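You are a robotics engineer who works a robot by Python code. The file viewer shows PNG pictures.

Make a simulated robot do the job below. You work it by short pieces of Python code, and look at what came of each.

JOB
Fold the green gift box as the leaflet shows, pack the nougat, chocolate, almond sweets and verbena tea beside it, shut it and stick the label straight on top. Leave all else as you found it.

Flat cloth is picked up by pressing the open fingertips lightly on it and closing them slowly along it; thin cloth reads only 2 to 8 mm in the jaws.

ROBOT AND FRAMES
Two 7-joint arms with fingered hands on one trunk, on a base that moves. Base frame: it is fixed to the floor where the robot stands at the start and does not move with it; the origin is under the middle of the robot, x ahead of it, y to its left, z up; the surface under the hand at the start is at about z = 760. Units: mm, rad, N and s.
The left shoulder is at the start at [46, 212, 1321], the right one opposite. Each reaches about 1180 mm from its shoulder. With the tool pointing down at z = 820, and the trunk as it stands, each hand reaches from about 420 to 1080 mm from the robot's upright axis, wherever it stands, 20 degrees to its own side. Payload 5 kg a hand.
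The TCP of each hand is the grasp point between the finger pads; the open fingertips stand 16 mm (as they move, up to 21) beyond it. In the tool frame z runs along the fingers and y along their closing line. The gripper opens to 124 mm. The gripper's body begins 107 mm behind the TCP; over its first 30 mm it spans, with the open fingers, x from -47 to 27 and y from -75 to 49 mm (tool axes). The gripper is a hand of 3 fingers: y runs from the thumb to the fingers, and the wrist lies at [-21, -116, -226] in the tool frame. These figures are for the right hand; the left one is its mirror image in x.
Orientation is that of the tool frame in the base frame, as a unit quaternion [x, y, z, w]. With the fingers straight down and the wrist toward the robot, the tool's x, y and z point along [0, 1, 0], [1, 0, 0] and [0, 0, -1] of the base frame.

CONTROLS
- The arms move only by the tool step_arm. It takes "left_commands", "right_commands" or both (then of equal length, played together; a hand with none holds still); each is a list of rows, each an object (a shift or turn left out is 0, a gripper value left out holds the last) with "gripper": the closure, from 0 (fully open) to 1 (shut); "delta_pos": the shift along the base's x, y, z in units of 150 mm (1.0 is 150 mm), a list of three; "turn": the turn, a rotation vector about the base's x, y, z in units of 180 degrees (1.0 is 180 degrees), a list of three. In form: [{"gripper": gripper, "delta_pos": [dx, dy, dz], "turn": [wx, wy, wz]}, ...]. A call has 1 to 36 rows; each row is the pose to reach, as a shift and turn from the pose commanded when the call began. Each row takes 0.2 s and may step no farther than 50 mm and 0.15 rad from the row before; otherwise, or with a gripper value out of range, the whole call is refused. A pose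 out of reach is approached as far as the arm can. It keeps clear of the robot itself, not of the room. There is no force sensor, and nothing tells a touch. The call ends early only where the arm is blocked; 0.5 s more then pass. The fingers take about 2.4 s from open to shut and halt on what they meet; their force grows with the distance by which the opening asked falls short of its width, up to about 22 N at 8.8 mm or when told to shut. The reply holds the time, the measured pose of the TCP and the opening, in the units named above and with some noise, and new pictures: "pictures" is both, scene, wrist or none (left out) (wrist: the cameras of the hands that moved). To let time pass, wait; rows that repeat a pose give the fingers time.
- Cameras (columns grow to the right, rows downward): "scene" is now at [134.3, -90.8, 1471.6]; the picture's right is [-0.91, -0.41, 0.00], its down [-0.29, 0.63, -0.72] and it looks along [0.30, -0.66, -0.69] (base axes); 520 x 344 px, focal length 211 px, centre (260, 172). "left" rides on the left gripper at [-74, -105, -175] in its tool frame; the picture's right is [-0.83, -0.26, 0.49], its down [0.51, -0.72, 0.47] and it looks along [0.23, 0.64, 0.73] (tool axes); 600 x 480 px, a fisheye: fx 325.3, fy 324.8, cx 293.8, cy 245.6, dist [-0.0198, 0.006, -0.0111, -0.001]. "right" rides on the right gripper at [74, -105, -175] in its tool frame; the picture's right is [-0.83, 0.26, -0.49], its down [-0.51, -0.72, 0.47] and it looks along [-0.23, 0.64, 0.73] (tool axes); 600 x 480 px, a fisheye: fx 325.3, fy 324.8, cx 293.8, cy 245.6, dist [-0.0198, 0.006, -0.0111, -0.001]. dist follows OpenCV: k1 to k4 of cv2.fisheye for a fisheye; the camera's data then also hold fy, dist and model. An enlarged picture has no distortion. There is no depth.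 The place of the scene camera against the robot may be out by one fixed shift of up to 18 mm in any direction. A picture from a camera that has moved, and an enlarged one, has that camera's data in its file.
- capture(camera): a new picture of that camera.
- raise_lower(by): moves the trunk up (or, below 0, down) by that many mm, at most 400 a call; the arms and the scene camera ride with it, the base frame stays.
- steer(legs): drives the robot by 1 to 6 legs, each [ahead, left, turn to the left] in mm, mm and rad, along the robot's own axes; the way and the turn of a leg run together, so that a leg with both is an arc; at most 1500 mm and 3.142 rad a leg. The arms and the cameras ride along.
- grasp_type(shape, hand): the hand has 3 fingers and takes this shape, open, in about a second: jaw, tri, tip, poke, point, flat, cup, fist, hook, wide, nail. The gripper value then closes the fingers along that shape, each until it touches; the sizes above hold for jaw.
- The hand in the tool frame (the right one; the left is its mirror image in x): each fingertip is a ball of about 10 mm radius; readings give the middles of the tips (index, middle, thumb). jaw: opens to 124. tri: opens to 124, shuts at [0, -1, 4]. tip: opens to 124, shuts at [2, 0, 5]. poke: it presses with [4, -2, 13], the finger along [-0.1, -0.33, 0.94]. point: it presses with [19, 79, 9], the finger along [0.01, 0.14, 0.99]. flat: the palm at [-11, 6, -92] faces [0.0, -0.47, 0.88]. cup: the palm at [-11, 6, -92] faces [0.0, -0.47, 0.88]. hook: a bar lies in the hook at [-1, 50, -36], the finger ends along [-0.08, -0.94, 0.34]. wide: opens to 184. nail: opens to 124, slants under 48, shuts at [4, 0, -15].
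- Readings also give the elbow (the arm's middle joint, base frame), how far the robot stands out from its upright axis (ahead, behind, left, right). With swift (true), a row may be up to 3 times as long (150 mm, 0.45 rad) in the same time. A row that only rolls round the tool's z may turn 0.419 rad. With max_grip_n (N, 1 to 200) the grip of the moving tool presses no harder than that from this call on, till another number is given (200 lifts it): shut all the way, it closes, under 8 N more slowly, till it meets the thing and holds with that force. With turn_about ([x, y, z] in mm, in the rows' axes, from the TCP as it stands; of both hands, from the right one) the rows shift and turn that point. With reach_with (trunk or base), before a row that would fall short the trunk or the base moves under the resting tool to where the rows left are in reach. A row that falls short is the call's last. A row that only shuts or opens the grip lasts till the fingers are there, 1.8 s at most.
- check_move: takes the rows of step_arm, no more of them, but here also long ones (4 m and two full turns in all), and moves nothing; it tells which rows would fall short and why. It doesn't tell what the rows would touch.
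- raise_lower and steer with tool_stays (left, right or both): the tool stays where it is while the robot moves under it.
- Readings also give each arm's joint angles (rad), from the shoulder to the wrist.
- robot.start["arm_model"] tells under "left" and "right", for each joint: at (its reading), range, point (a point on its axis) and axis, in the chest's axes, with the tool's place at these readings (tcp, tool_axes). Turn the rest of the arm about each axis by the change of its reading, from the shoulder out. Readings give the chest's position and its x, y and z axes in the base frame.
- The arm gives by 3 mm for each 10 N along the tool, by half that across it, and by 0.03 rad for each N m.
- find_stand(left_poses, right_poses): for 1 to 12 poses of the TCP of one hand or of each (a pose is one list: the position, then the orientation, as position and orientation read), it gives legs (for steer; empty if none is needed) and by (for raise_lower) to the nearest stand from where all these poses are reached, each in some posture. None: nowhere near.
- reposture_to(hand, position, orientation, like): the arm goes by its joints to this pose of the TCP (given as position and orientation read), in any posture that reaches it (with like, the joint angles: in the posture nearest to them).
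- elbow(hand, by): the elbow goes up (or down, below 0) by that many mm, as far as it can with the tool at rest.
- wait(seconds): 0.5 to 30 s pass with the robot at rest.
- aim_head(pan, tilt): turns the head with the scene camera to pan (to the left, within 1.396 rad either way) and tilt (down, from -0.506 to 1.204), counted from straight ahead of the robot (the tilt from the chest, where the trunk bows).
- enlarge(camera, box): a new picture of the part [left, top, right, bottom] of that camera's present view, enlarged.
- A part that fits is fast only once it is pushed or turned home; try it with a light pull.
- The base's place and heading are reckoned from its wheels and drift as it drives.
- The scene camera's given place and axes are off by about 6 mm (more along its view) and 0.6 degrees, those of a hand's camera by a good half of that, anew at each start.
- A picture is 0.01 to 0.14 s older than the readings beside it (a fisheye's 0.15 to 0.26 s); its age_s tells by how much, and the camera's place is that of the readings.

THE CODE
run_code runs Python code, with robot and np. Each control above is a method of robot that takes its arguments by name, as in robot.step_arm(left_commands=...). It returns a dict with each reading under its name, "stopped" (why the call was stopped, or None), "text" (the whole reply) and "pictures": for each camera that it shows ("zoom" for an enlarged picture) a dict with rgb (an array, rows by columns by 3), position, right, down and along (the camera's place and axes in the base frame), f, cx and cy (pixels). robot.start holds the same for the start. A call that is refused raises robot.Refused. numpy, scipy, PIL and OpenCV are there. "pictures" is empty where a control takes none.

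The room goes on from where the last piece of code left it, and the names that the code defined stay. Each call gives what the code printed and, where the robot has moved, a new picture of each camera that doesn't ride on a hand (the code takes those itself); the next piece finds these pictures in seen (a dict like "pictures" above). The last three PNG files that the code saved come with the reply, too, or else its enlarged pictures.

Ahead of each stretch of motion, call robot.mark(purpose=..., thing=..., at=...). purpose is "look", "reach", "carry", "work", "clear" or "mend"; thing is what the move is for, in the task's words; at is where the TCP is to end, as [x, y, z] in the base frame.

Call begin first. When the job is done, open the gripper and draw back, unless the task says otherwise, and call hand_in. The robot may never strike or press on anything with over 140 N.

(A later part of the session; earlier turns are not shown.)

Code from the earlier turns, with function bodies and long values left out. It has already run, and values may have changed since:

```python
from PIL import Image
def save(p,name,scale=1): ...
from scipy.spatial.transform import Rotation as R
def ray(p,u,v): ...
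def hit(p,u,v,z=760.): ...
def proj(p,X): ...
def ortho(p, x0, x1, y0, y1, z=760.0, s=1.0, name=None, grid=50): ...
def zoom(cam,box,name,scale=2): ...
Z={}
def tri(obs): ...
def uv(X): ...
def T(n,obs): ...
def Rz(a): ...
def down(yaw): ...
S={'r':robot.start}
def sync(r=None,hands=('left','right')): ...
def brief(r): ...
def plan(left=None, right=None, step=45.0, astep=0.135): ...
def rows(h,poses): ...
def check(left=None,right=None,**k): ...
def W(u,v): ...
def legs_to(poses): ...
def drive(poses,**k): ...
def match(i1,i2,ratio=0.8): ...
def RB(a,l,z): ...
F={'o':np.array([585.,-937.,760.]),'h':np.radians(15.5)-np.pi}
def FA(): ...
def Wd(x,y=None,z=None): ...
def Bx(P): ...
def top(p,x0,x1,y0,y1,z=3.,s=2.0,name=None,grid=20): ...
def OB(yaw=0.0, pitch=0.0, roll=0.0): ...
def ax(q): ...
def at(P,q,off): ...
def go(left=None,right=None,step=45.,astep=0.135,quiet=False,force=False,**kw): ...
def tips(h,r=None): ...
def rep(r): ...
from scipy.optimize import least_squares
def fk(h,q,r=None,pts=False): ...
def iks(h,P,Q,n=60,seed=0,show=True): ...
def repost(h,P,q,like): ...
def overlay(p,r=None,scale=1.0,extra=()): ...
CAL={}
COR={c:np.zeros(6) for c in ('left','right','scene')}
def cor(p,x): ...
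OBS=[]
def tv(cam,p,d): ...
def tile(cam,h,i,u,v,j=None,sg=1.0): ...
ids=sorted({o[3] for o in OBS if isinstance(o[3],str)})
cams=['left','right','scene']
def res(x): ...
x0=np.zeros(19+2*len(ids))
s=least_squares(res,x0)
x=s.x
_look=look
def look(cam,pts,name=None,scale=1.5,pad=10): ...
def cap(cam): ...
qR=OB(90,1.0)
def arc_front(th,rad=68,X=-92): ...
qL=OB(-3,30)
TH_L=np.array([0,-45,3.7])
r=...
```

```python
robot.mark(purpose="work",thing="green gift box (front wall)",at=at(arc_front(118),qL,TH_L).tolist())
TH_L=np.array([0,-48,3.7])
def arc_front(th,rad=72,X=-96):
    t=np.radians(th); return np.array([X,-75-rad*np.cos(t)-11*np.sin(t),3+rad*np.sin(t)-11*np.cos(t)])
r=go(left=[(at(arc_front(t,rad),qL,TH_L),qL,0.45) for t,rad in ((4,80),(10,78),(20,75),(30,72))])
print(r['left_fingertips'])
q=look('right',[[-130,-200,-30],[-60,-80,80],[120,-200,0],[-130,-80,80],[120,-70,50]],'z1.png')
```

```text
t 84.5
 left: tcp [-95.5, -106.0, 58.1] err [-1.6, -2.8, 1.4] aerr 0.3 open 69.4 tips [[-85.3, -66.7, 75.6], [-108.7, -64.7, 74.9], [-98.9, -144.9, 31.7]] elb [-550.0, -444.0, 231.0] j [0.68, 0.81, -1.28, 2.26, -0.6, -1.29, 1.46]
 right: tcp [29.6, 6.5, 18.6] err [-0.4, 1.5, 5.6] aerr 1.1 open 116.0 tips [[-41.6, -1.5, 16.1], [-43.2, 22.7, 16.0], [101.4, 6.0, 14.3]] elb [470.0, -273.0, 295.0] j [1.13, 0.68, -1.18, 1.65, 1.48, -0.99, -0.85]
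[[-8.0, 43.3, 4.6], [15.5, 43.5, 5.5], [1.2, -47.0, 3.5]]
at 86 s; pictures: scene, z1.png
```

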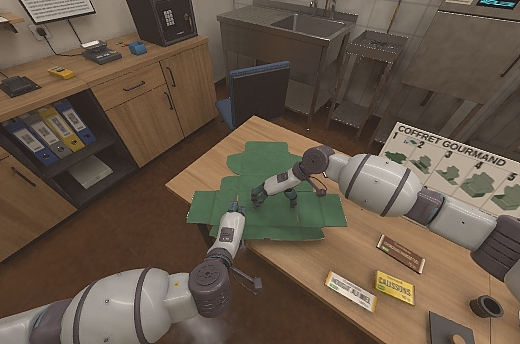

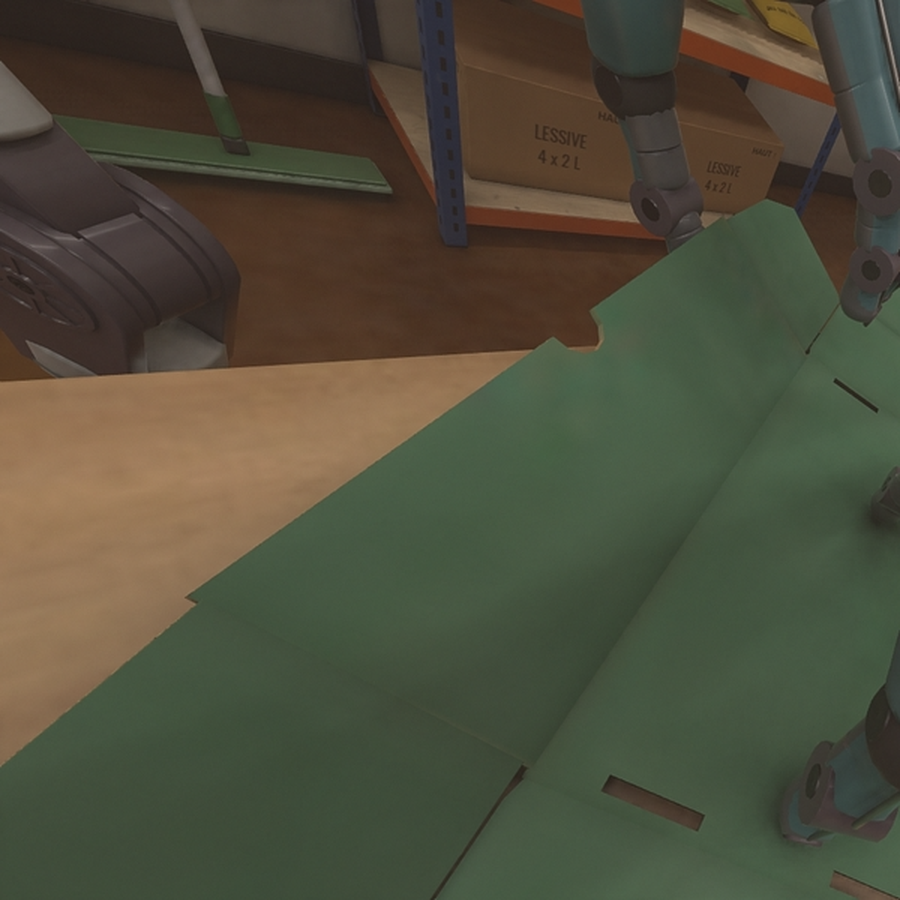

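```python
r=go(right=[(Wd(30,5,10),OB(90,0.5),0)],left=[(at(arc_front(t),qL,TH_L),qL,0.45) for t in (40,50,60,70,80,90,100,110)])
Z['a']=look('right',[[-130,-200,-30],[-60,-20,90],[190,-100,0],[190,-50,90],[120,-70,50]],'z1.png')
Z['b']=look('scene',[[-300,-170,0],[300,-170,0],[300,200,0],[-300,200,0]],'z0.png',2,3)
```

```text
t 90.2
 left: tcp [-93.0, -24.0, 103.1] err [1.0, -2.9, 1.5] aerr 0.4 open 68.0 tips [[-82.8, 15.4, 120.5], [-106.3, 17.3, 119.8], [-93.3, -60.5, 78.1]] elb [-539.0, -390.0, 248.0] j [0.82, 0.78, -1.21, 2.22, -0.39, -1.26, 1.37]
 right: tcp [28.5, 5.3, 16.5] err [-1.5, 0.3, 6.5] aerr 1.1 open 111.9 tips [[-42.7, -2.9, 14.0], [-43.7, 21.6, 13.8], [96.5, 4.3, 13.4]] elb [472.0, -276.0, 296.0] j [1.13, 0.68, -1.18, 1.65, 1.47, -0.99, -0.85]
at 93 s; pictures: scene, z1.png, z0.png
```

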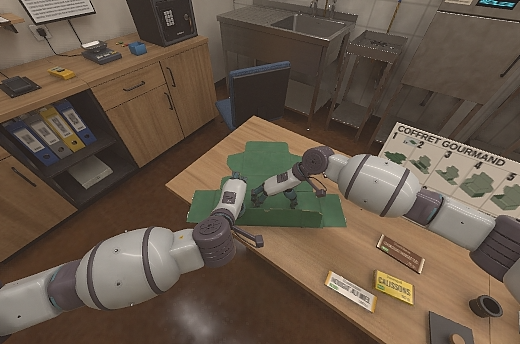

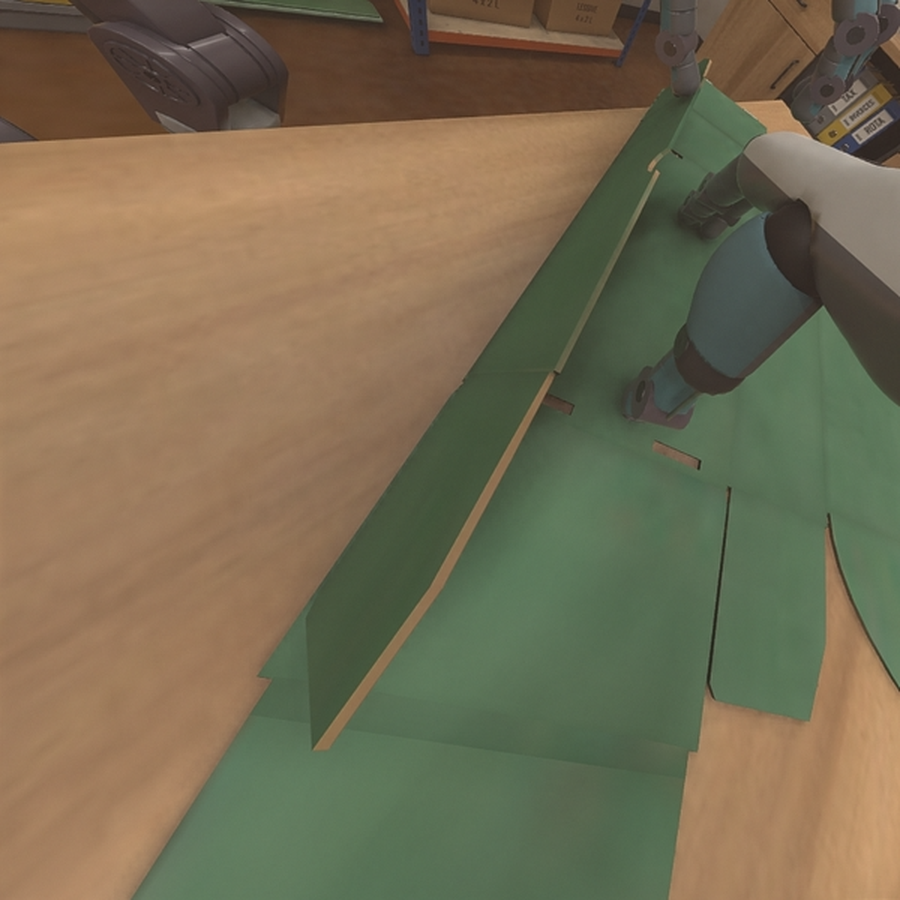

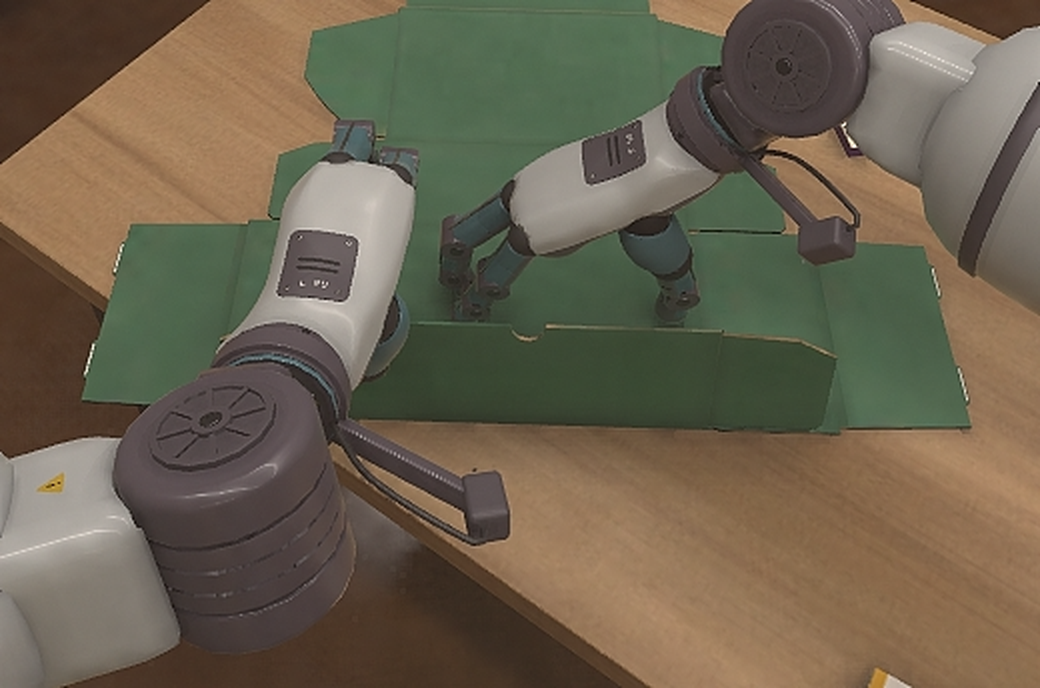

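```python
ZB=2.5
def mir(P): return [(-x,y) for x,y in P]
ear_f=[(117,-80),(184,-80),(187.6,-84),(187.6,-139.5),(162,-153),(117,-155)]
ear_b=[(117,80),(184,80),(188,84),(188,138),(164,151),(117,153)]
dust=[(110,158),(128,162),(150,180),(181,222),(181,274),(110,298)]
PAN={ # name: parent, polygon, hinge point, axis (positive folds upward)
 'base':(None,[(-118,-75.5),(118,-75.5),(118,75.5),(-118,75.5)],None,None),
 'F':('base',[(-117,-75.5),(117,-75.5),(117,-157),(10,-157),(0,-146),(-10,-157),(-117,-157)],(0,-75.5),(-1,0)),
 'B':('base',[(-117,75.5),(117,75.5),(117,156),(-117,156)],(0,75.5),(1,0)),
 'lid':('B',[(-110,156),(110,156),(110,304),(-110,304)],(0,156),(1,0)),
 'tuck':('lid',[(-105,304),(105,304),(105,362),(90,379),(-90,379),(-105,362)],(0,304),(1,0))}
for s_,sg in (('R',1),('L',-1)):
    m=(lambda P:P) if sg==1 else mir
    PAN['eF'+s_]=('F',m(ear_f),(117*sg,0),(0,-sg)); PAN['eB'+s_]=('B',m(ear_b),(117*sg,0),(0,-sg)); PAN['d'+s_]=('lid',m(dust),(110*sg,0),(0,-sg))
    PAN['S'+s_]=('base',m([(119,-77),(201,-77),(201,77),(119,77)]),(119*sg,0),(0,-sg))
    PAN['P'+s_]=('S'+s_,m([(201,-73),(206.5,-73),(206.5,73),(201,73)]),(201*sg,0),(0,-sg))
    PAN['I'+s_]=('P'+s_,m([(206.5,-73),(286,-71),(286,-55),(290,-53),(290,-28),(286,-26),(286,26),(290,28),(290,53),(286,55),(286,71),(206.5,73)]),(206.5*sg,0),(0,-sg))
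A_={k:0. for k in PAN}
def xf(k,P,A=None):
    A=A or A_; P=np.array(P,float)
    if P.shape[-1]==2: P=np.concatenate([P,np.zeros(P.shape[:-1]+(1,))],-1)
    while PAN[k][0]:
        par,_,hp,a=PAN[k]; hp=np.array([*hp,0.]); P=R.from_rotvec(np.array([*a,0.])*np.radians(A[k])).apply(P-hp)+hp; k=par
    P=R.from_rotvec(np.radians([A.get('rx',0),A.get('ry',0),A.get('rz',0)])).apply(P)
    return P+[A.get('x',0),A.get('y',0),ZB+A.get('z',0)]
def model(A=None):
    L=[xf(k,v[1]+v[1][:1],A) for k,v in PAN.items()]
    for sx in (1,-1):
        for sy in (1,-1): L.append(xf('base',[(sx*111,sy*25),(sx*116,sy*25),(sx*116,sy*56),(sx*111,sy*56),(sx*111,sy*25)],A))
    out=[]
    for P in L: out.append(np.concatenate([np.linspace(P[i],P[i+1],6) for i in range(len(P)-1)]))
    return out
def show(p,name,scale=None,A=None,extra=()):
    scale=scale or (2 if p['rgb'].shape[1]==520 else 1.5)
    L=[l for l in model(A) if ((Wd(l)-p['position'])@p['along']).min()>15]
    Image.fromarray(overlay(p,scale=scale,extra=L+list(extra))).save(name)
def fit(obs,keys,A=None):
    # obs: (picture, scale, (u,v), panel, flat xy[z])
    A=A or A_
    def f(x):
        B=dict(A); B.update(zip(keys,x)); r=[]
        for p,s,px,k,xy in obs:
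            d=ray(p,(px[0]+0.5)/s-0.5,(px[1]+0.5)/s-0.5); w=Wd(xf(k,xy,B))-p['position']; r+=list(w-d*(w@d))
        return np.array(r)
    s=least_squares(f,[A.get(k,0.) for k in keys]); A.update(zip(keys,map(float,s.x)))
    print({k:round(A[k],1) for k in keys},'res',np.linalg.norm(s.fun.reshape(-1,3),axis=1).round(1))
A_['F']=105
a,b=Z['a'],Z['b']
fit([(a,1.5,(258,677),'SR',(201,-77,1.2)),(a,1.5,(698,751),'SR',(201,77,1.2)),(a,1.5,(677,455),'base',(113.5,40.5,1.2)),(a,1.5,(555,372),'F',(117,-157,0)),(a,1.5,(320,750),'eFR',(187.6,-139.5,0)),(a,1.5,(657,171),'F',(10,-157,0)),
     (b,2,(81,402),'IL',(-286,-71,1.2)),(b,2,(132,225),'IL',(-286,71,1.2)),(b,2,(971,428),'IR',(286,-71,1.2)),(b,2,(923,247),'IR',(286,71,1.2)),(b,2,(722,330),'F',(117,-157,0))],['x','y','rz','F','eFR'])
show(a,'o1.png');show(b,'o2.png')
```

```text
{'x': -3.8, 'y': 1.8, 'rz': -1.5, 'F': 106.3, 'eFR': -0.1} res [1.  1.5 2.2 1.1 0.7 1.8 1.1 0.8 1.3 0.4 3.3]
at 93 s; pictures: o1.png, o2.png
```

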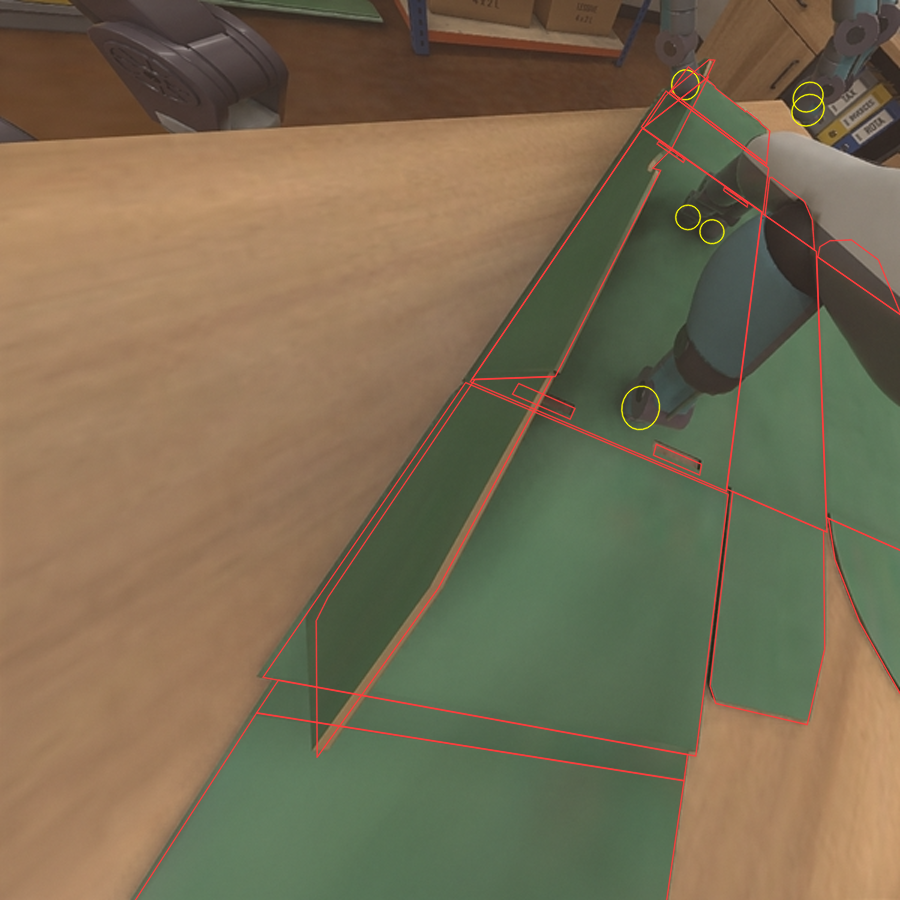

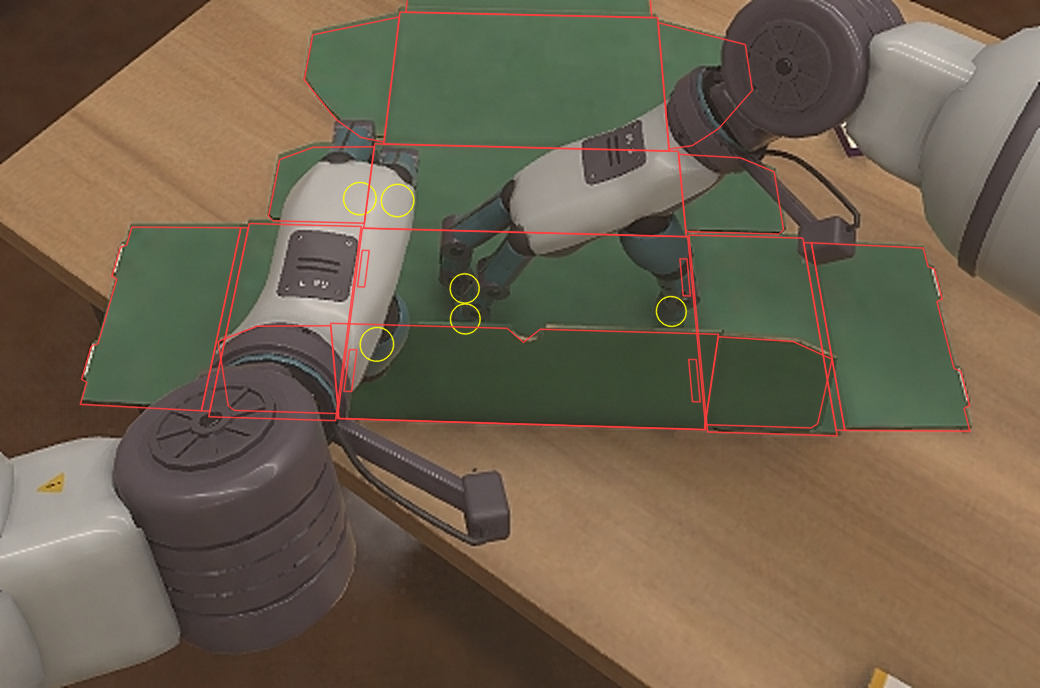

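```python
r=go(left=[(at(arc_front(t,rad),qL,TH_L),qL,0.45) for t,rad in ((118,69),(126,68),(126,68))],quiet=True)
Z['a0']=look('right',[[-130,-200,-30],[-60,-20,90],[190,-100,0],[190,-50,90],[120,-70,50]])
r=go(left=[(at(arc_front(t,rad),qL,TH_L),qL,0.45) for t,rad in ((110,68),(90,68),(70,70),(60,72),(58,72))])
Z['a']=look('right',[[-130,-200,-30],[-60,-20,90],[190,-100,0],[190,-50,90],[120,-70,50]])
show(Z['a0'],'o1.png',A=dict(A_,F=122));show(Z['a'],'o2.png',A=dict(A_,F=90))
```

```text
t 98.7
 left: tcp [-94.7, -83.1, 85.2] err [-0.7, -0.2, -0.2] aerr 0.2 open 68.1 tips [[-84.6, -43.7, 102.7], [-108.0, -41.8, 102.0], [-97.0, -120.8, 59.1]] elb [-549.0, -428.0, 237.0] j [0.73, 0.81, -1.25, 2.28, -0.52, -1.3, 1.42]
 right: tcp [28.3, 5.7, 16.4] err [-1.7, 0.7, 6.4] aerr 0.8 open 111.7 tips [[-42.9, -2.5, 13.5], [-44.2, 21.0, 12.9], [95.8, 4.5, 13.4]] elb [469.0, -276.0, 296.0] j [1.13, 0.68, -1.18, 1.65, 1.47, -0.99, -0.85]
at 100 s; pictures: scene, o1.png, o2.png
```

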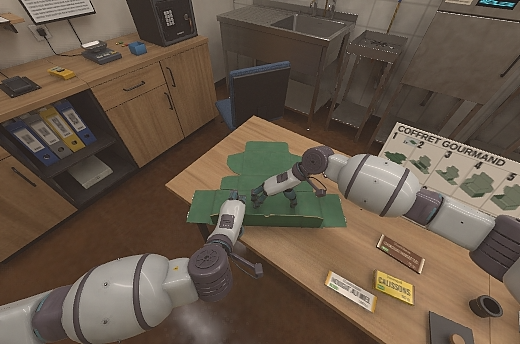

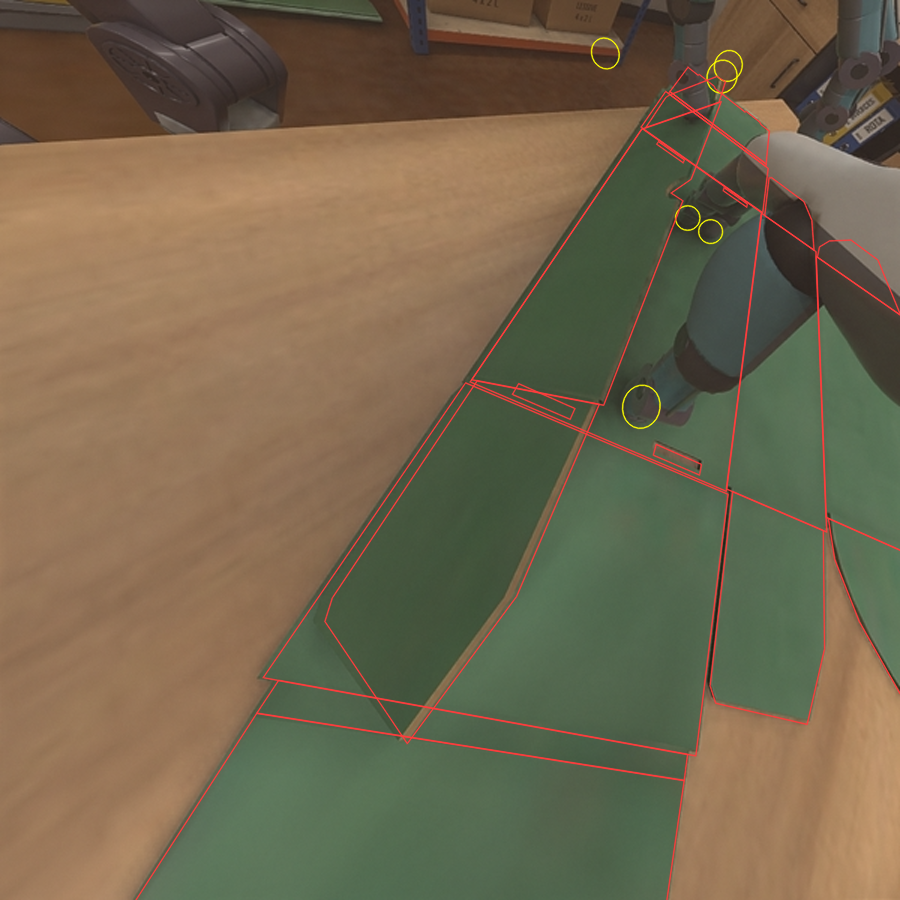

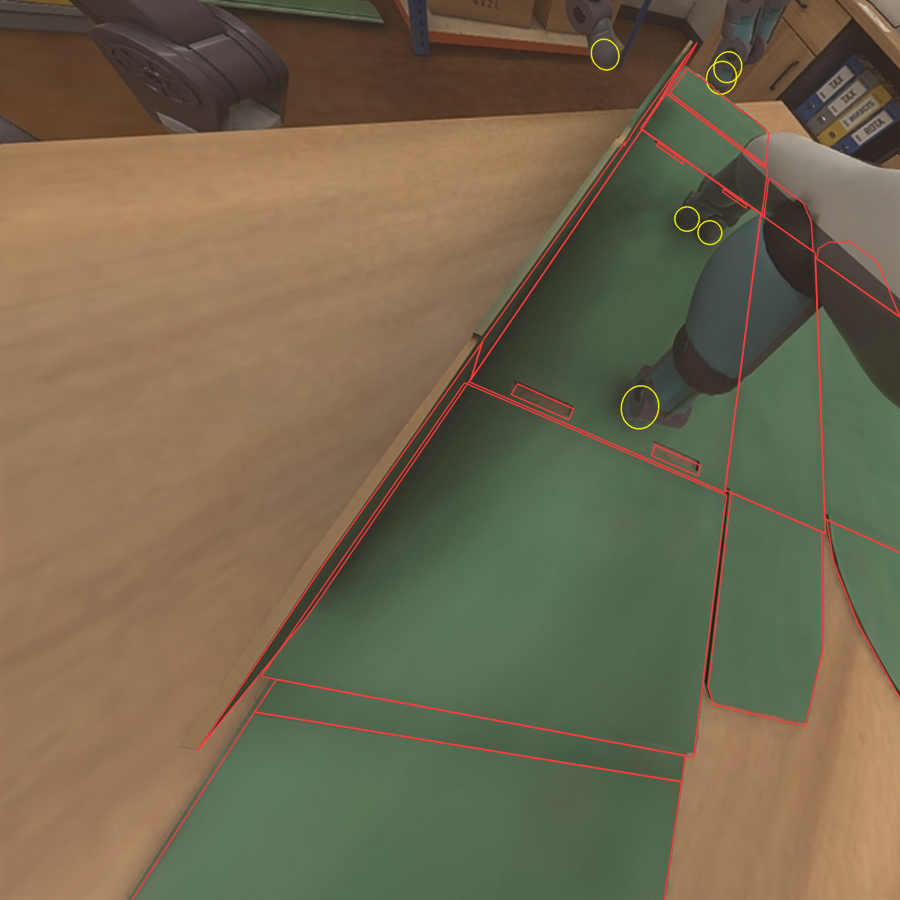

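```python
A_['F']=88.5
def ORI(z,y):
    z=np.array(z,float);z/=np.linalg.norm(z);y=np.array(y,float);y-=z*(y@z);y/=np.linalg.norm(y)
    return R.from_matrix(FA().T@np.array([np.cross(y,z),y,z]).T)
PK_L=np.array([-4,-2,3.])
qP=OB(-33,0,-63); print(ax(qP))
def arc_back(th,rad=66,X=-105):
    t=np.radians(th); return np.array([X,77+rad*np.cos(t)+11*np.sin(t),3+rad*np.sin(t)-11*np.cos(t)])
check(left=[(Wd(-110,-75,140),qL,None),(Wd(-230,40,160),OB(-18,10,-30),None),(at([-230,225,60],qP,PK_L),qP,None),(at([-200,205,14],qP,PK_L),qP,None),(at([-105,143,14],qP,PK_L),qP,None),(at(arc_back(60),qP,PK_L),qP,None),(at(arc_back(122),qP,PK_L),qP,None)],step=45,astep=0.135)
iks('left',at([-105,143,14],qP,PK_L),qP,16);
qH=OB(0,5)
check(right=[(Wd(30,5,110),OB(85),None),(Wd(-55,-72,120),qH,None),(Wd(-55,-72,70),qH,None),(Wd(-75,-72,16),qH,None)],step=45,astep=0.135)
iks('right',Wd(-75,-72,16),qH,16);
```

```text
[[-0.38  0.25 -0.89]
 [ 0.54  0.84  0.  ]
 [ 0.75 -0.49 -0.45]]
left hand would fall short: row 13, 14, 15 (row 13: the arm is stretched; short by 18.0 mm and 0.052 rad; another posture of the arm reaches the last pose; with reach_with the robot looks for a place from which the rows are in reach)
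left fingertips at the last pose, as now bent (base frame): [[521.0, -1043.0, 827.0], [517.0, -1052.0, 807.0], [604.0, -1075.0, 821.0]]
[ 1.28 -0.23  1.4   0.76 -0.09 -1.8  -0.87] elb [-156. -185.  289.] marg 0.17
[ 1.27  0.49 -1.38  0.76  2.65 -1.05 -0.65] elb [-423. -217.  307.] marg 0.21
[ 1.55  0.43 -2.22  0.76 -2.76 -1.04 -0.98] elb [-403. -162.  390.] marg 0.11
[ 1.34 -0.24  1.59  0.77  2.86  1.79  2.2 ] elb [-153. -171.  311.] marg 0.0
right hand would fall short: row 19 (row 19: the arm would meet the other arm; short by 12.0 mm and 0.0 rad; the last pose is in reach with the trunk moved by -50.0 mm; with reach_with the robot looks for a place from which the rows are in reach)
right fingertips at the last pose, as now bent (base frame): [[607.0, -1027.0, 778.0], [599.0, -1004.0, 777.0], [739.0, -984.0, 768.0]]
[ 0.12 -0.37 -0.32  2.02 -0.52 -1.17  0.13] elb [  15. -630.  120.] marg 0.04
[ 0.95  0.47 -1.34  2.02 -0.   -1.55  1.37] elb [ 378. -304.  205.] marg 0.46
[ 1.53  0.42 -1.97  2.02 -2.86  1.47 -1.21] elb [ 358. -155.  385.] marg 0.0
[ 1.57  0.41 -2.02  2.02 -2.84  1.46 -1.18] elb [ 352. -147.  399.] marg 0.02
[ 1.61  0.38 -2.07  2.02 -2.82  1.44 -1.13] elb [ 343. -137.  416.] marg 0.04
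[ 1.64  0.37 -2.1   2.02 -2.8   1.43 -1.09] elb [ 335. -131.  428.] marg 0.06
[ 1.79  0.27 -2.27  2.02 -2.73  1.36 -0.92] elb [ 293. -107.  487.] marg 0.13
at 104 s; pictures: scene
```

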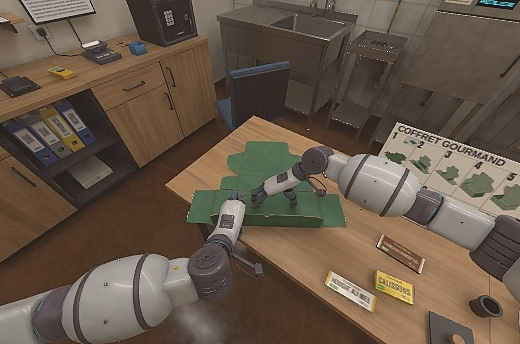

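```python
qP=OB(-24,0,-63); print(ax(qP))
check(left=[(Wd(-110,-75,140),qL,None),(Wd(-220,40,150),OB(-15,10,-30),None),(at([-222,190,60],qP,PK_L),qP,None),(at([-205,185,14],qP,PK_L),qP,None),(at([-105,143,14],qP,PK_L),qP,None),(at(arc_back(60),qP,PK_L),qP,None),(at(arc_back(122),qP,PK_L),qP,None)],step=45,astep=0.135)
iks('left',at([-205,185,14],qP,PK_L),qP,25);
```

```text
[[-0.41  0.18 -0.89]
 [ 0.41  0.91 -0.  ]
 [ 0.81 -0.36 -0.45]]
every row is in reach
left fingertips at the last pose, as now bent (base frame): [[519.0, -1049.0, 827.0], [517.0, -1059.0, 807.0], [606.0, -1068.0, 821.0]]
[ 1.09  0.11  0.5   0.56  0.91 -1.57 -0.57] elb [-301. -223.  242.] marg 0.44
[ 1.06  0.29 -0.15  0.56  1.56 -1.38 -0.51] elb [-362. -240.  243.] marg 0.53
[ 1.1   0.39 -0.57  0.56  1.97 -1.26 -0.53] elb [-396. -239.  261.] marg 0.53
[ 1.11  0.41 -0.62  0.56  2.02 -1.25 -0.54] elb [-399. -238.  264.] marg 0.53
[ 1.2   0.48 -1.03  0.56  2.42 -1.16 -0.61] elb [-422. -228.  291.] marg 0.45
[ 1.31  0.51 -1.48  0.56  2.86 -1.1  -0.73] elb [-432. -211.  324.] marg 0.0
[ 1.46  0.48 -2.05  0.56 -2.86 -1.1  -0.89] elb [-424. -185.  362.] marg 0.0
[ 1.24  0.49 -1.19  0.56 -0.57  1.14  2.49] elb [-427. -223.  302.] marg 0.51
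[ 1.43  0.5  -1.91  0.56  0.15  1.1   2.29] elb [-428. -191.  353.] marg 0.53
at 106 s; pictures: scene
```

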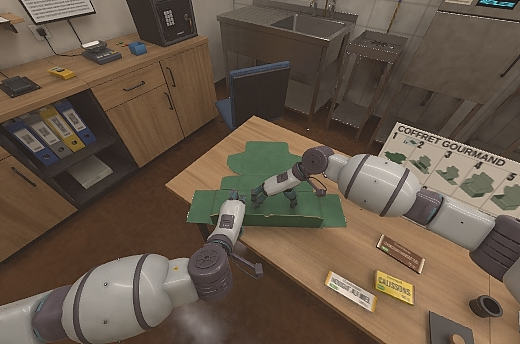

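```python
robot.mark(purpose="reach",thing="green gift box (back wall)",at=at([-215,188,60],qP,PK_L).tolist())
qH=OB(-1.5,5)
r=go(left=[(Wd(-112,-80,140),qL,None),(Wd(-215,40,150),OB(-15,10,-30),None),(at([-222,190,75],qP,PK_L),qP,None),None],
     right=[(Wd(32,5,70),OB(88),0.1),(Wd(25,-25,130),OB(45,2),0.4),(Wd(-50,-74,125),qH,0.55),(Wd(-52,-75,70),qH,0.55,3)])
r=robot.grasp_type(shape='poke',hand='left'); rep(r); print(r['left_fingertips'])
Z['b']=look('scene',[[-450,-170,0],[300,-170,0],[300,300,0],[-400,300,100]],None,2,3); show(Z['b'],'o1.png')
Z['a']=look('right',[[-300,-100,0],[-300,250,100],[0,-100,0],[0,250,0]]); show(Z['a'],'o2.png')
Z['c']=look('left',[[-250,100,0],[-250,250,100],[0,-100,0],[0,250,0]]); show(Z['c'],'o3.png')
```

```text
t 111.9
 left: tcp [-226.7, 193.3, 70.6] err [-1.4, -0.4, -2.2] aerr 0.0 open 68.1 tips [[-202.0, 229.7, 75.6], [-210.9, 233.9, 54.3], [-241.5, 150.3, 69.2]] elb [-470.0, -239.0, 315.0] j [1.23, 0.59, -1.09, 0.75, 2.46, -1.11, -0.51]
 right: tcp [-52.0, -76.2, 71.3] err [-0.0, -1.2, 1.3] aerr 0.1 open 55.2 tips [[-59.1, -38.8, 69.8], [-35.9, -39.2, 69.5], [-52.8, -115.3, 63.5]] elb [377.0, -339.0, 181.0] j [0.84, 0.46, -1.14, 2.14, -0.03, -1.66, 1.2]
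t 113.5
 left: tcp [-226.9, 193.1, 70.6] err [-1.6, -0.6, -2.2] aerr 0.0 open 0.0 tips [[-216.9, 197.9, 71.5], [-276.7, 211.4, 81.5], [-257.4, 204.6, 103.7]] elb [-474.0, -240.0, 315.0] j [1.23, 0.59, -1.09, 0.75, 2.46, -1.11, -0.51]
 right: tcp [-52.1, -76.3, 71.4] err [-0.1, -1.3, 1.4] aerr 0.1 open 55.2 tips [[-59.1, -38.9, 69.9], [-35.9, -39.3, 69.6], [-52.8, -115.4, 63.6]] elb [377.0, -339.0, 181.0] j [0.84, 0.46, -1.14, 2.14, -0.03, -1.66, 1.2]
[[-4.1, 8.5, 6.0], [14.3, -3.5, -52.1], [-14.7, -1.8, -44.0]]
at 114 s; pictures: scene, o1.png, o2.png, o3.png
```

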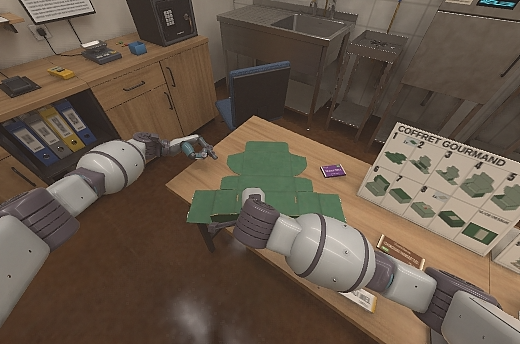

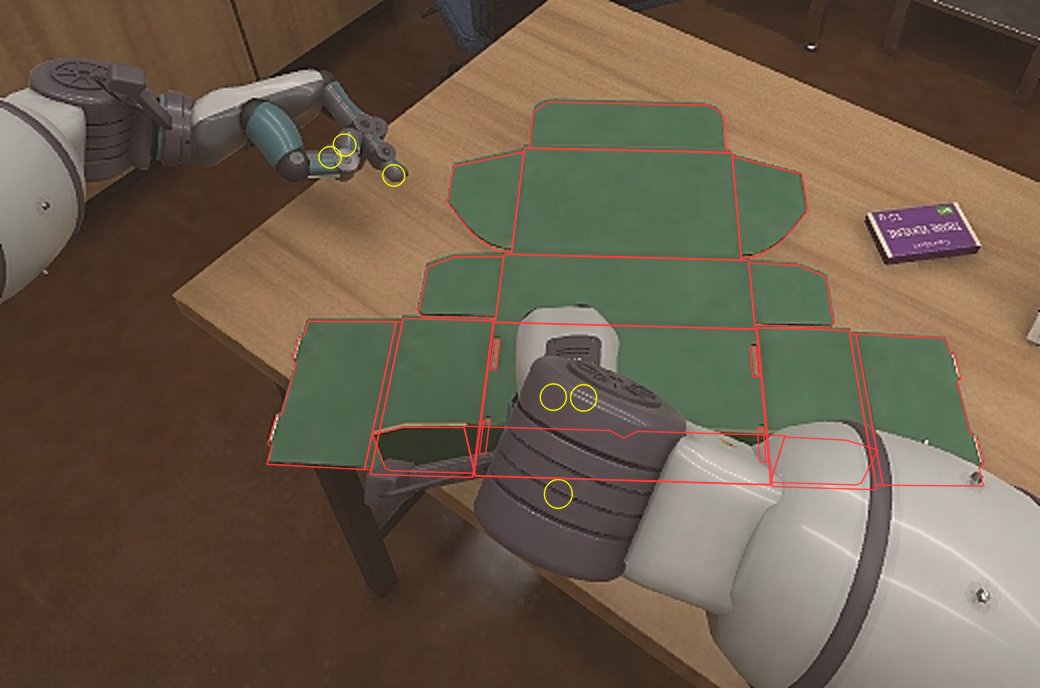

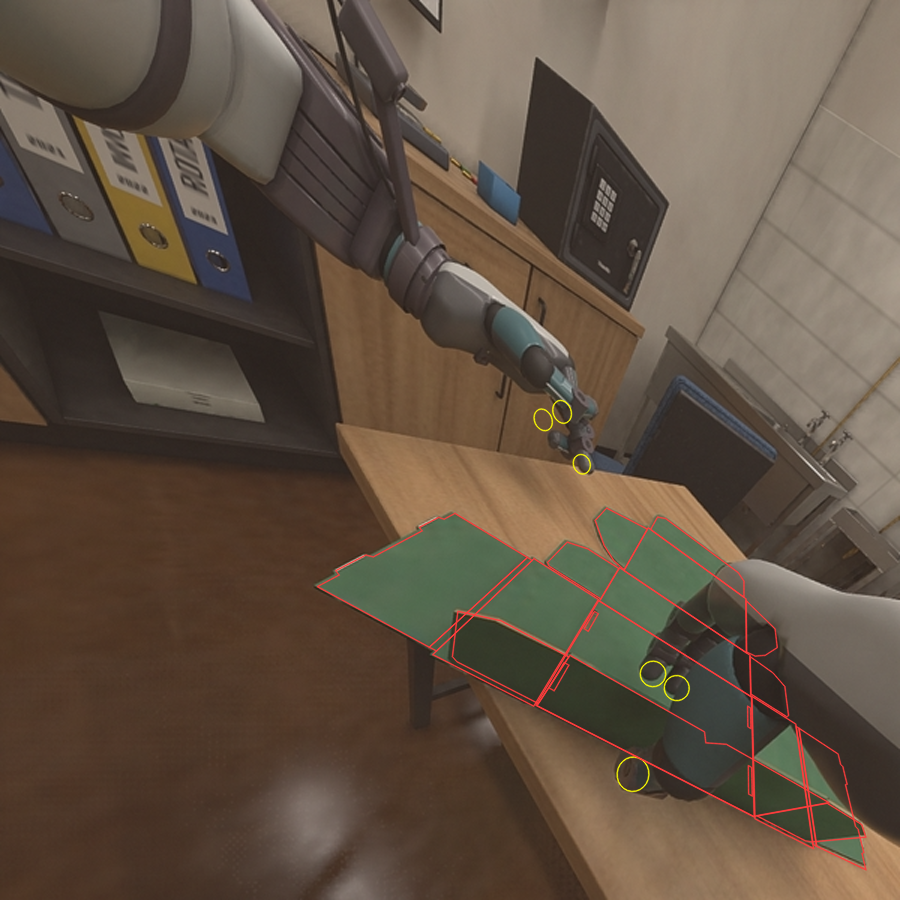

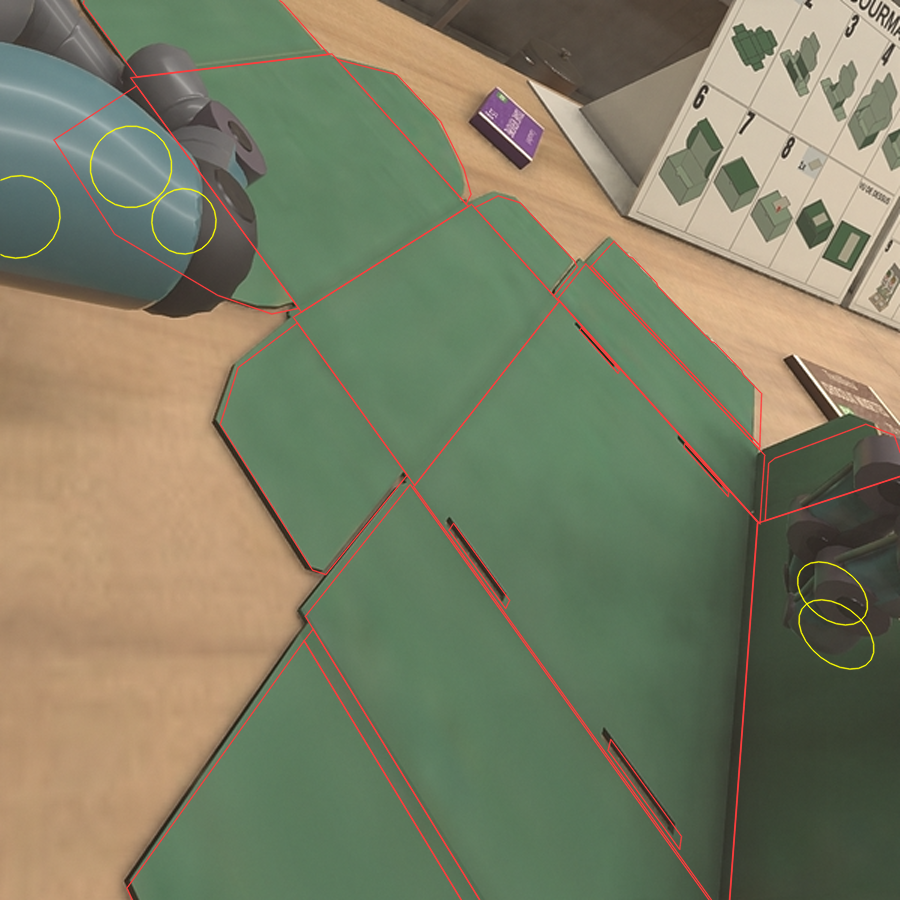

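```python
def RW(v): return R.from_rotvec(np.radians(np.array(v,float))@FA())
robot.mark(purpose="work",thing="green gift box (lift the blank to get under the back wall)",at=Wd(-46,-66,132).tolist())
go(right=[(Wd(-52,-74,70),None,1.0,4)],max_grip_n=16,quiet=True)
r=go(right=[(Wd(-45,-66,132),RW([-5,6,0])*qH,1.0,5)],step=15)
Z['b']=look('scene',[[-450,-170,0],[300,-170,0],[300,300,0],[-400,300,100]],'o1.png',2,3)
Z['a']=look('right',[[-300,-100,0],[-300,250,100],[0,-100,0],[0,250,0]],'o2.png')
Z['c']=look('left',[[-250,100,0],[-250,250,100],[0,-100,0],[0,250,0]],'o3.png')
```

```text
t 117.9
 left: tcp [-226.7, 193.2, 70.3] err [-1.4, -0.4, -2.5] aerr 0.2 open 0.0 tips [[-222.2, 192.2, 71.5], [-279.8, 212.2, 84.6], [-264.8, 206.2, 99.8]] elb [-471.0, -239.0, 316.0] j [1.23, 0.59, -1.09, 0.75, 2.46, -1.11, -0.51]
 right: tcp [-45.2, -64.9, 131.5] err [-0.2, 1.1, -0.5] aerr 0.3 open 0.8 tips [[-54.8, -58.9, 128.7], [-29.0, -59.0, 125.2], [-45.2, -77.2, 128.0]] elb [386.0, -323.0, 195.0] j [0.88, 0.48, -1.0, 2.2, 0.2, -1.69, 1.19]
at 118 s; pictures: scene, o1.png, o2.png, o3.png
```

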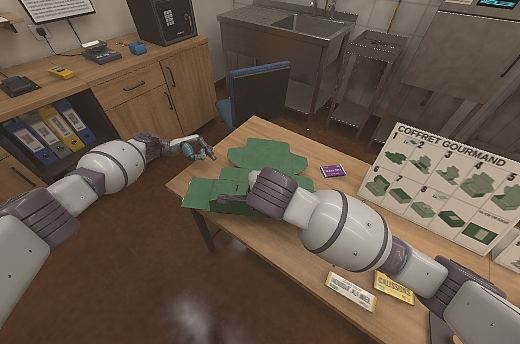

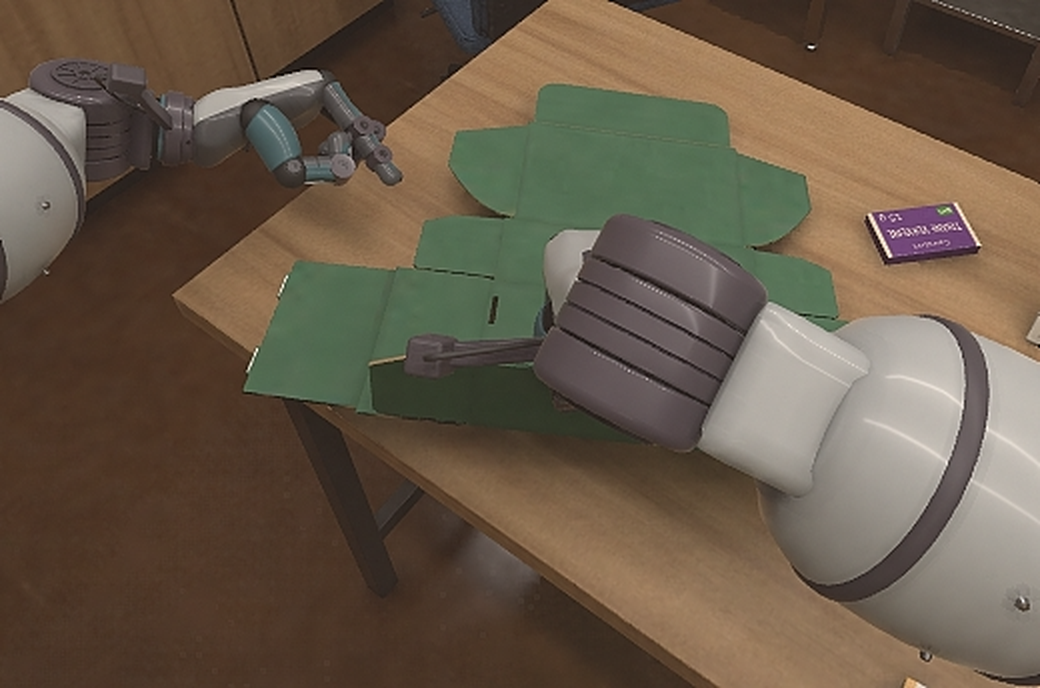

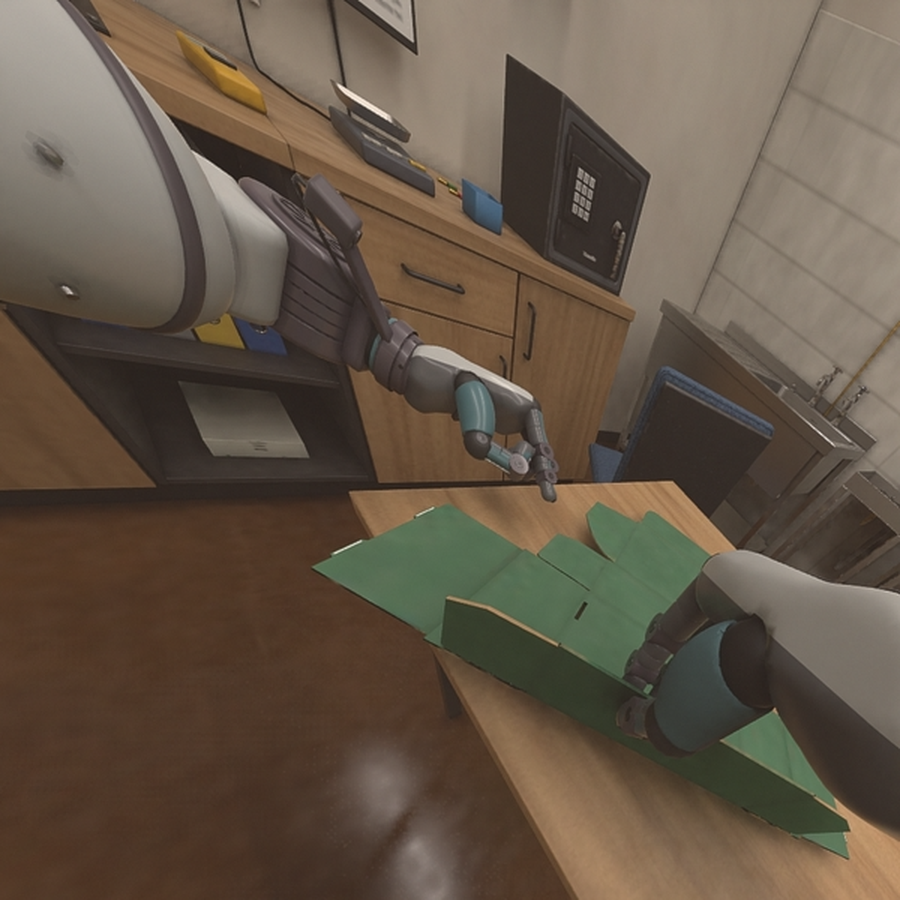

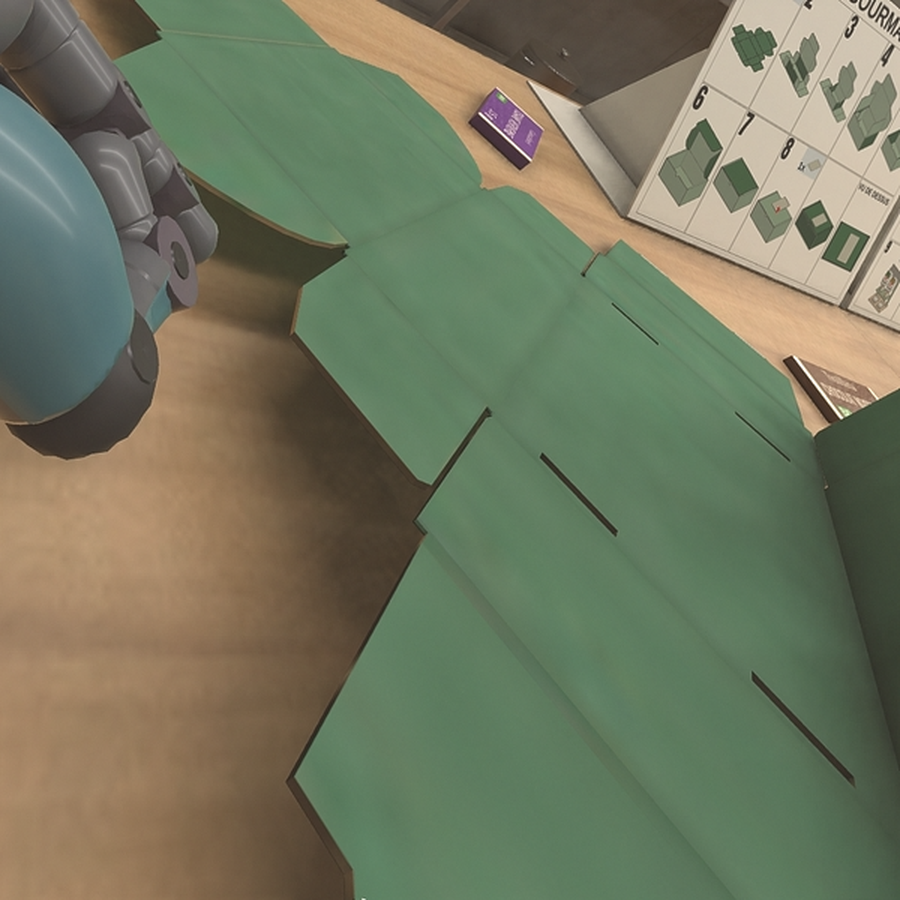

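```python
a,b,c=Z['a'],Z['b'],Z['c']; print(S['r']['left_fingertips'])
A1=dict(A_,z=40,rx=-7,ry=6)
fit([(c,1.5,(579,493),'base',(-113.5,40.5,1.2)),(c,1.5,(802,727),'base',(-113.5,-40.5,1.2)),(c,1.5,(635,324),'base',(113.5,40.5,1.2)),(c,1.5,(762,436),'base',(113.5,-40.5,1.2)),
     (c,1.5,(296,333),'eBL',(-188,138,1.2)),(c,1.5,(295,779),'IL',(-286,71,1.2)),(c,1.5,(162,34),'lid',(-110,304,1.2)),
     (b,2,(494,310),'base',(-113.5,40.5,1.2)),(b,2,(420,223),'eBL',(-188,138,1.2)),(b,2,(296,262),'IL',(-286,71,1.2)),(b,2,(245,393),'IL',(-286,-71,1.2)),(b,2,(456,130),'dL',(-181,274,1.2)),(b,2,(806,176),'dR',(181,274,1.2)),
     (a,1.5,(313,567),'IL',(-286,-71,1.2)),(a,1.5,(441,505),'IL',(-286,71,1.2)),(a,1.5,(447,597),'eFL',(-187.6,-139.5,0))],['x','y','z','rx','ry','rz','F','B','lid','SL'],A1)
for k,p in (('B',(-117,156)),('B',(-105,140)),('eBL',(-188,138)),('eBL',(-164,151)),('dL',(-150,180)),('dL',(-181,222)),('IL',(-286,71))): print(k,p,xf(k,p,A1).round())
```

```text
[[-3.1, 0.9, 3.5], [12.7, -4.5, -56.6], [-8.2, -3.8, -49.1]]
{'x': -3.0, 'y': 6.3, 'z': 45.7, 'rx': -7.6, 'ry': 7.0, 'rz': -2.2, 'F': 82.1, 'B': 2.2, 'lid': 1.2, 'SL': -0.7} res [0.7 2.2 0.6 1.4 1.  1.5 3.5 1.7 3.5 1.9 2.2 2.7 2.1 0.5 8.  1. ]
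B (-117, 156) [-114.  167.   44.]
B (-105, 140) [-103.  150.   44.]
eBL (-188, 138) [-185.  152.   54.]
eBL (-164, 151) [-161.  164.   50.]
dL (-150, 180) [-146.  192.   46.]
dL (-181, 222) [-175.  235.   47.]
IL (-286, 71) [-285.   90.   71.]
at 118 s; pictures: none, as the robot has not moved
```

```python
PK_L=np.array([-3,0.5,3.5]); qP=OB(-29,0,-63)
robot.mark(purpose="reach",thing="green gift box (back wall)",at=at([-100,148,21],qP,PK_L).tolist())
r=go(right=[(Wd(-38,-62,155),RW([-6,11,0])*qH,1.0,4),None],
     left=[(at([-215,190,23],OB(-24,0,-63),PK_L),OB(-24,0,-63),None),(at([-165,178,22],OB(-27,0,-63),PK_L),OB(-27,0,-63),None,3)],step=20)
Z['b']=look('scene',[[-450,-70,0],[100,-70,0],[100,300,0],[-400,300,100]],'o1.png',2,3)
Z['c']=look('left',[[-200,100,0],[-200,250,100],[-60,60,0],[-60,250,0]],'o3.png')
```

```text
t 119.7
 left: tcp [-167.8, 179.4, 21.0] err [1.5, -0.2, 0.1] aerr 0.4 open 0.0 tips [[-163.3, 178.1, 22.2], [-219.9, 200.7, 35.5], [-205.1, 194.1, 50.7]] elb [-423.0, -234.0, 285.0] j [1.18, 0.49, -1.02, 0.69, 2.36, -1.12, -0.55]
 right: tcp [-37.7, -61.0, 154.6] err [0.3, 1.0, -0.4] aerr 0.1 open 0.8 tips [[-47.6, -55.0, 152.5], [-22.7, -56.8, 146.4], [-39.7, -73.2, 152.1]] elb [397.0, -325.0, 199.0] j [0.87, 0.5, -0.93, 2.23, 0.28, -1.66, 1.2]
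at 120 s; pictures: scene, o1.png, o3.png
```

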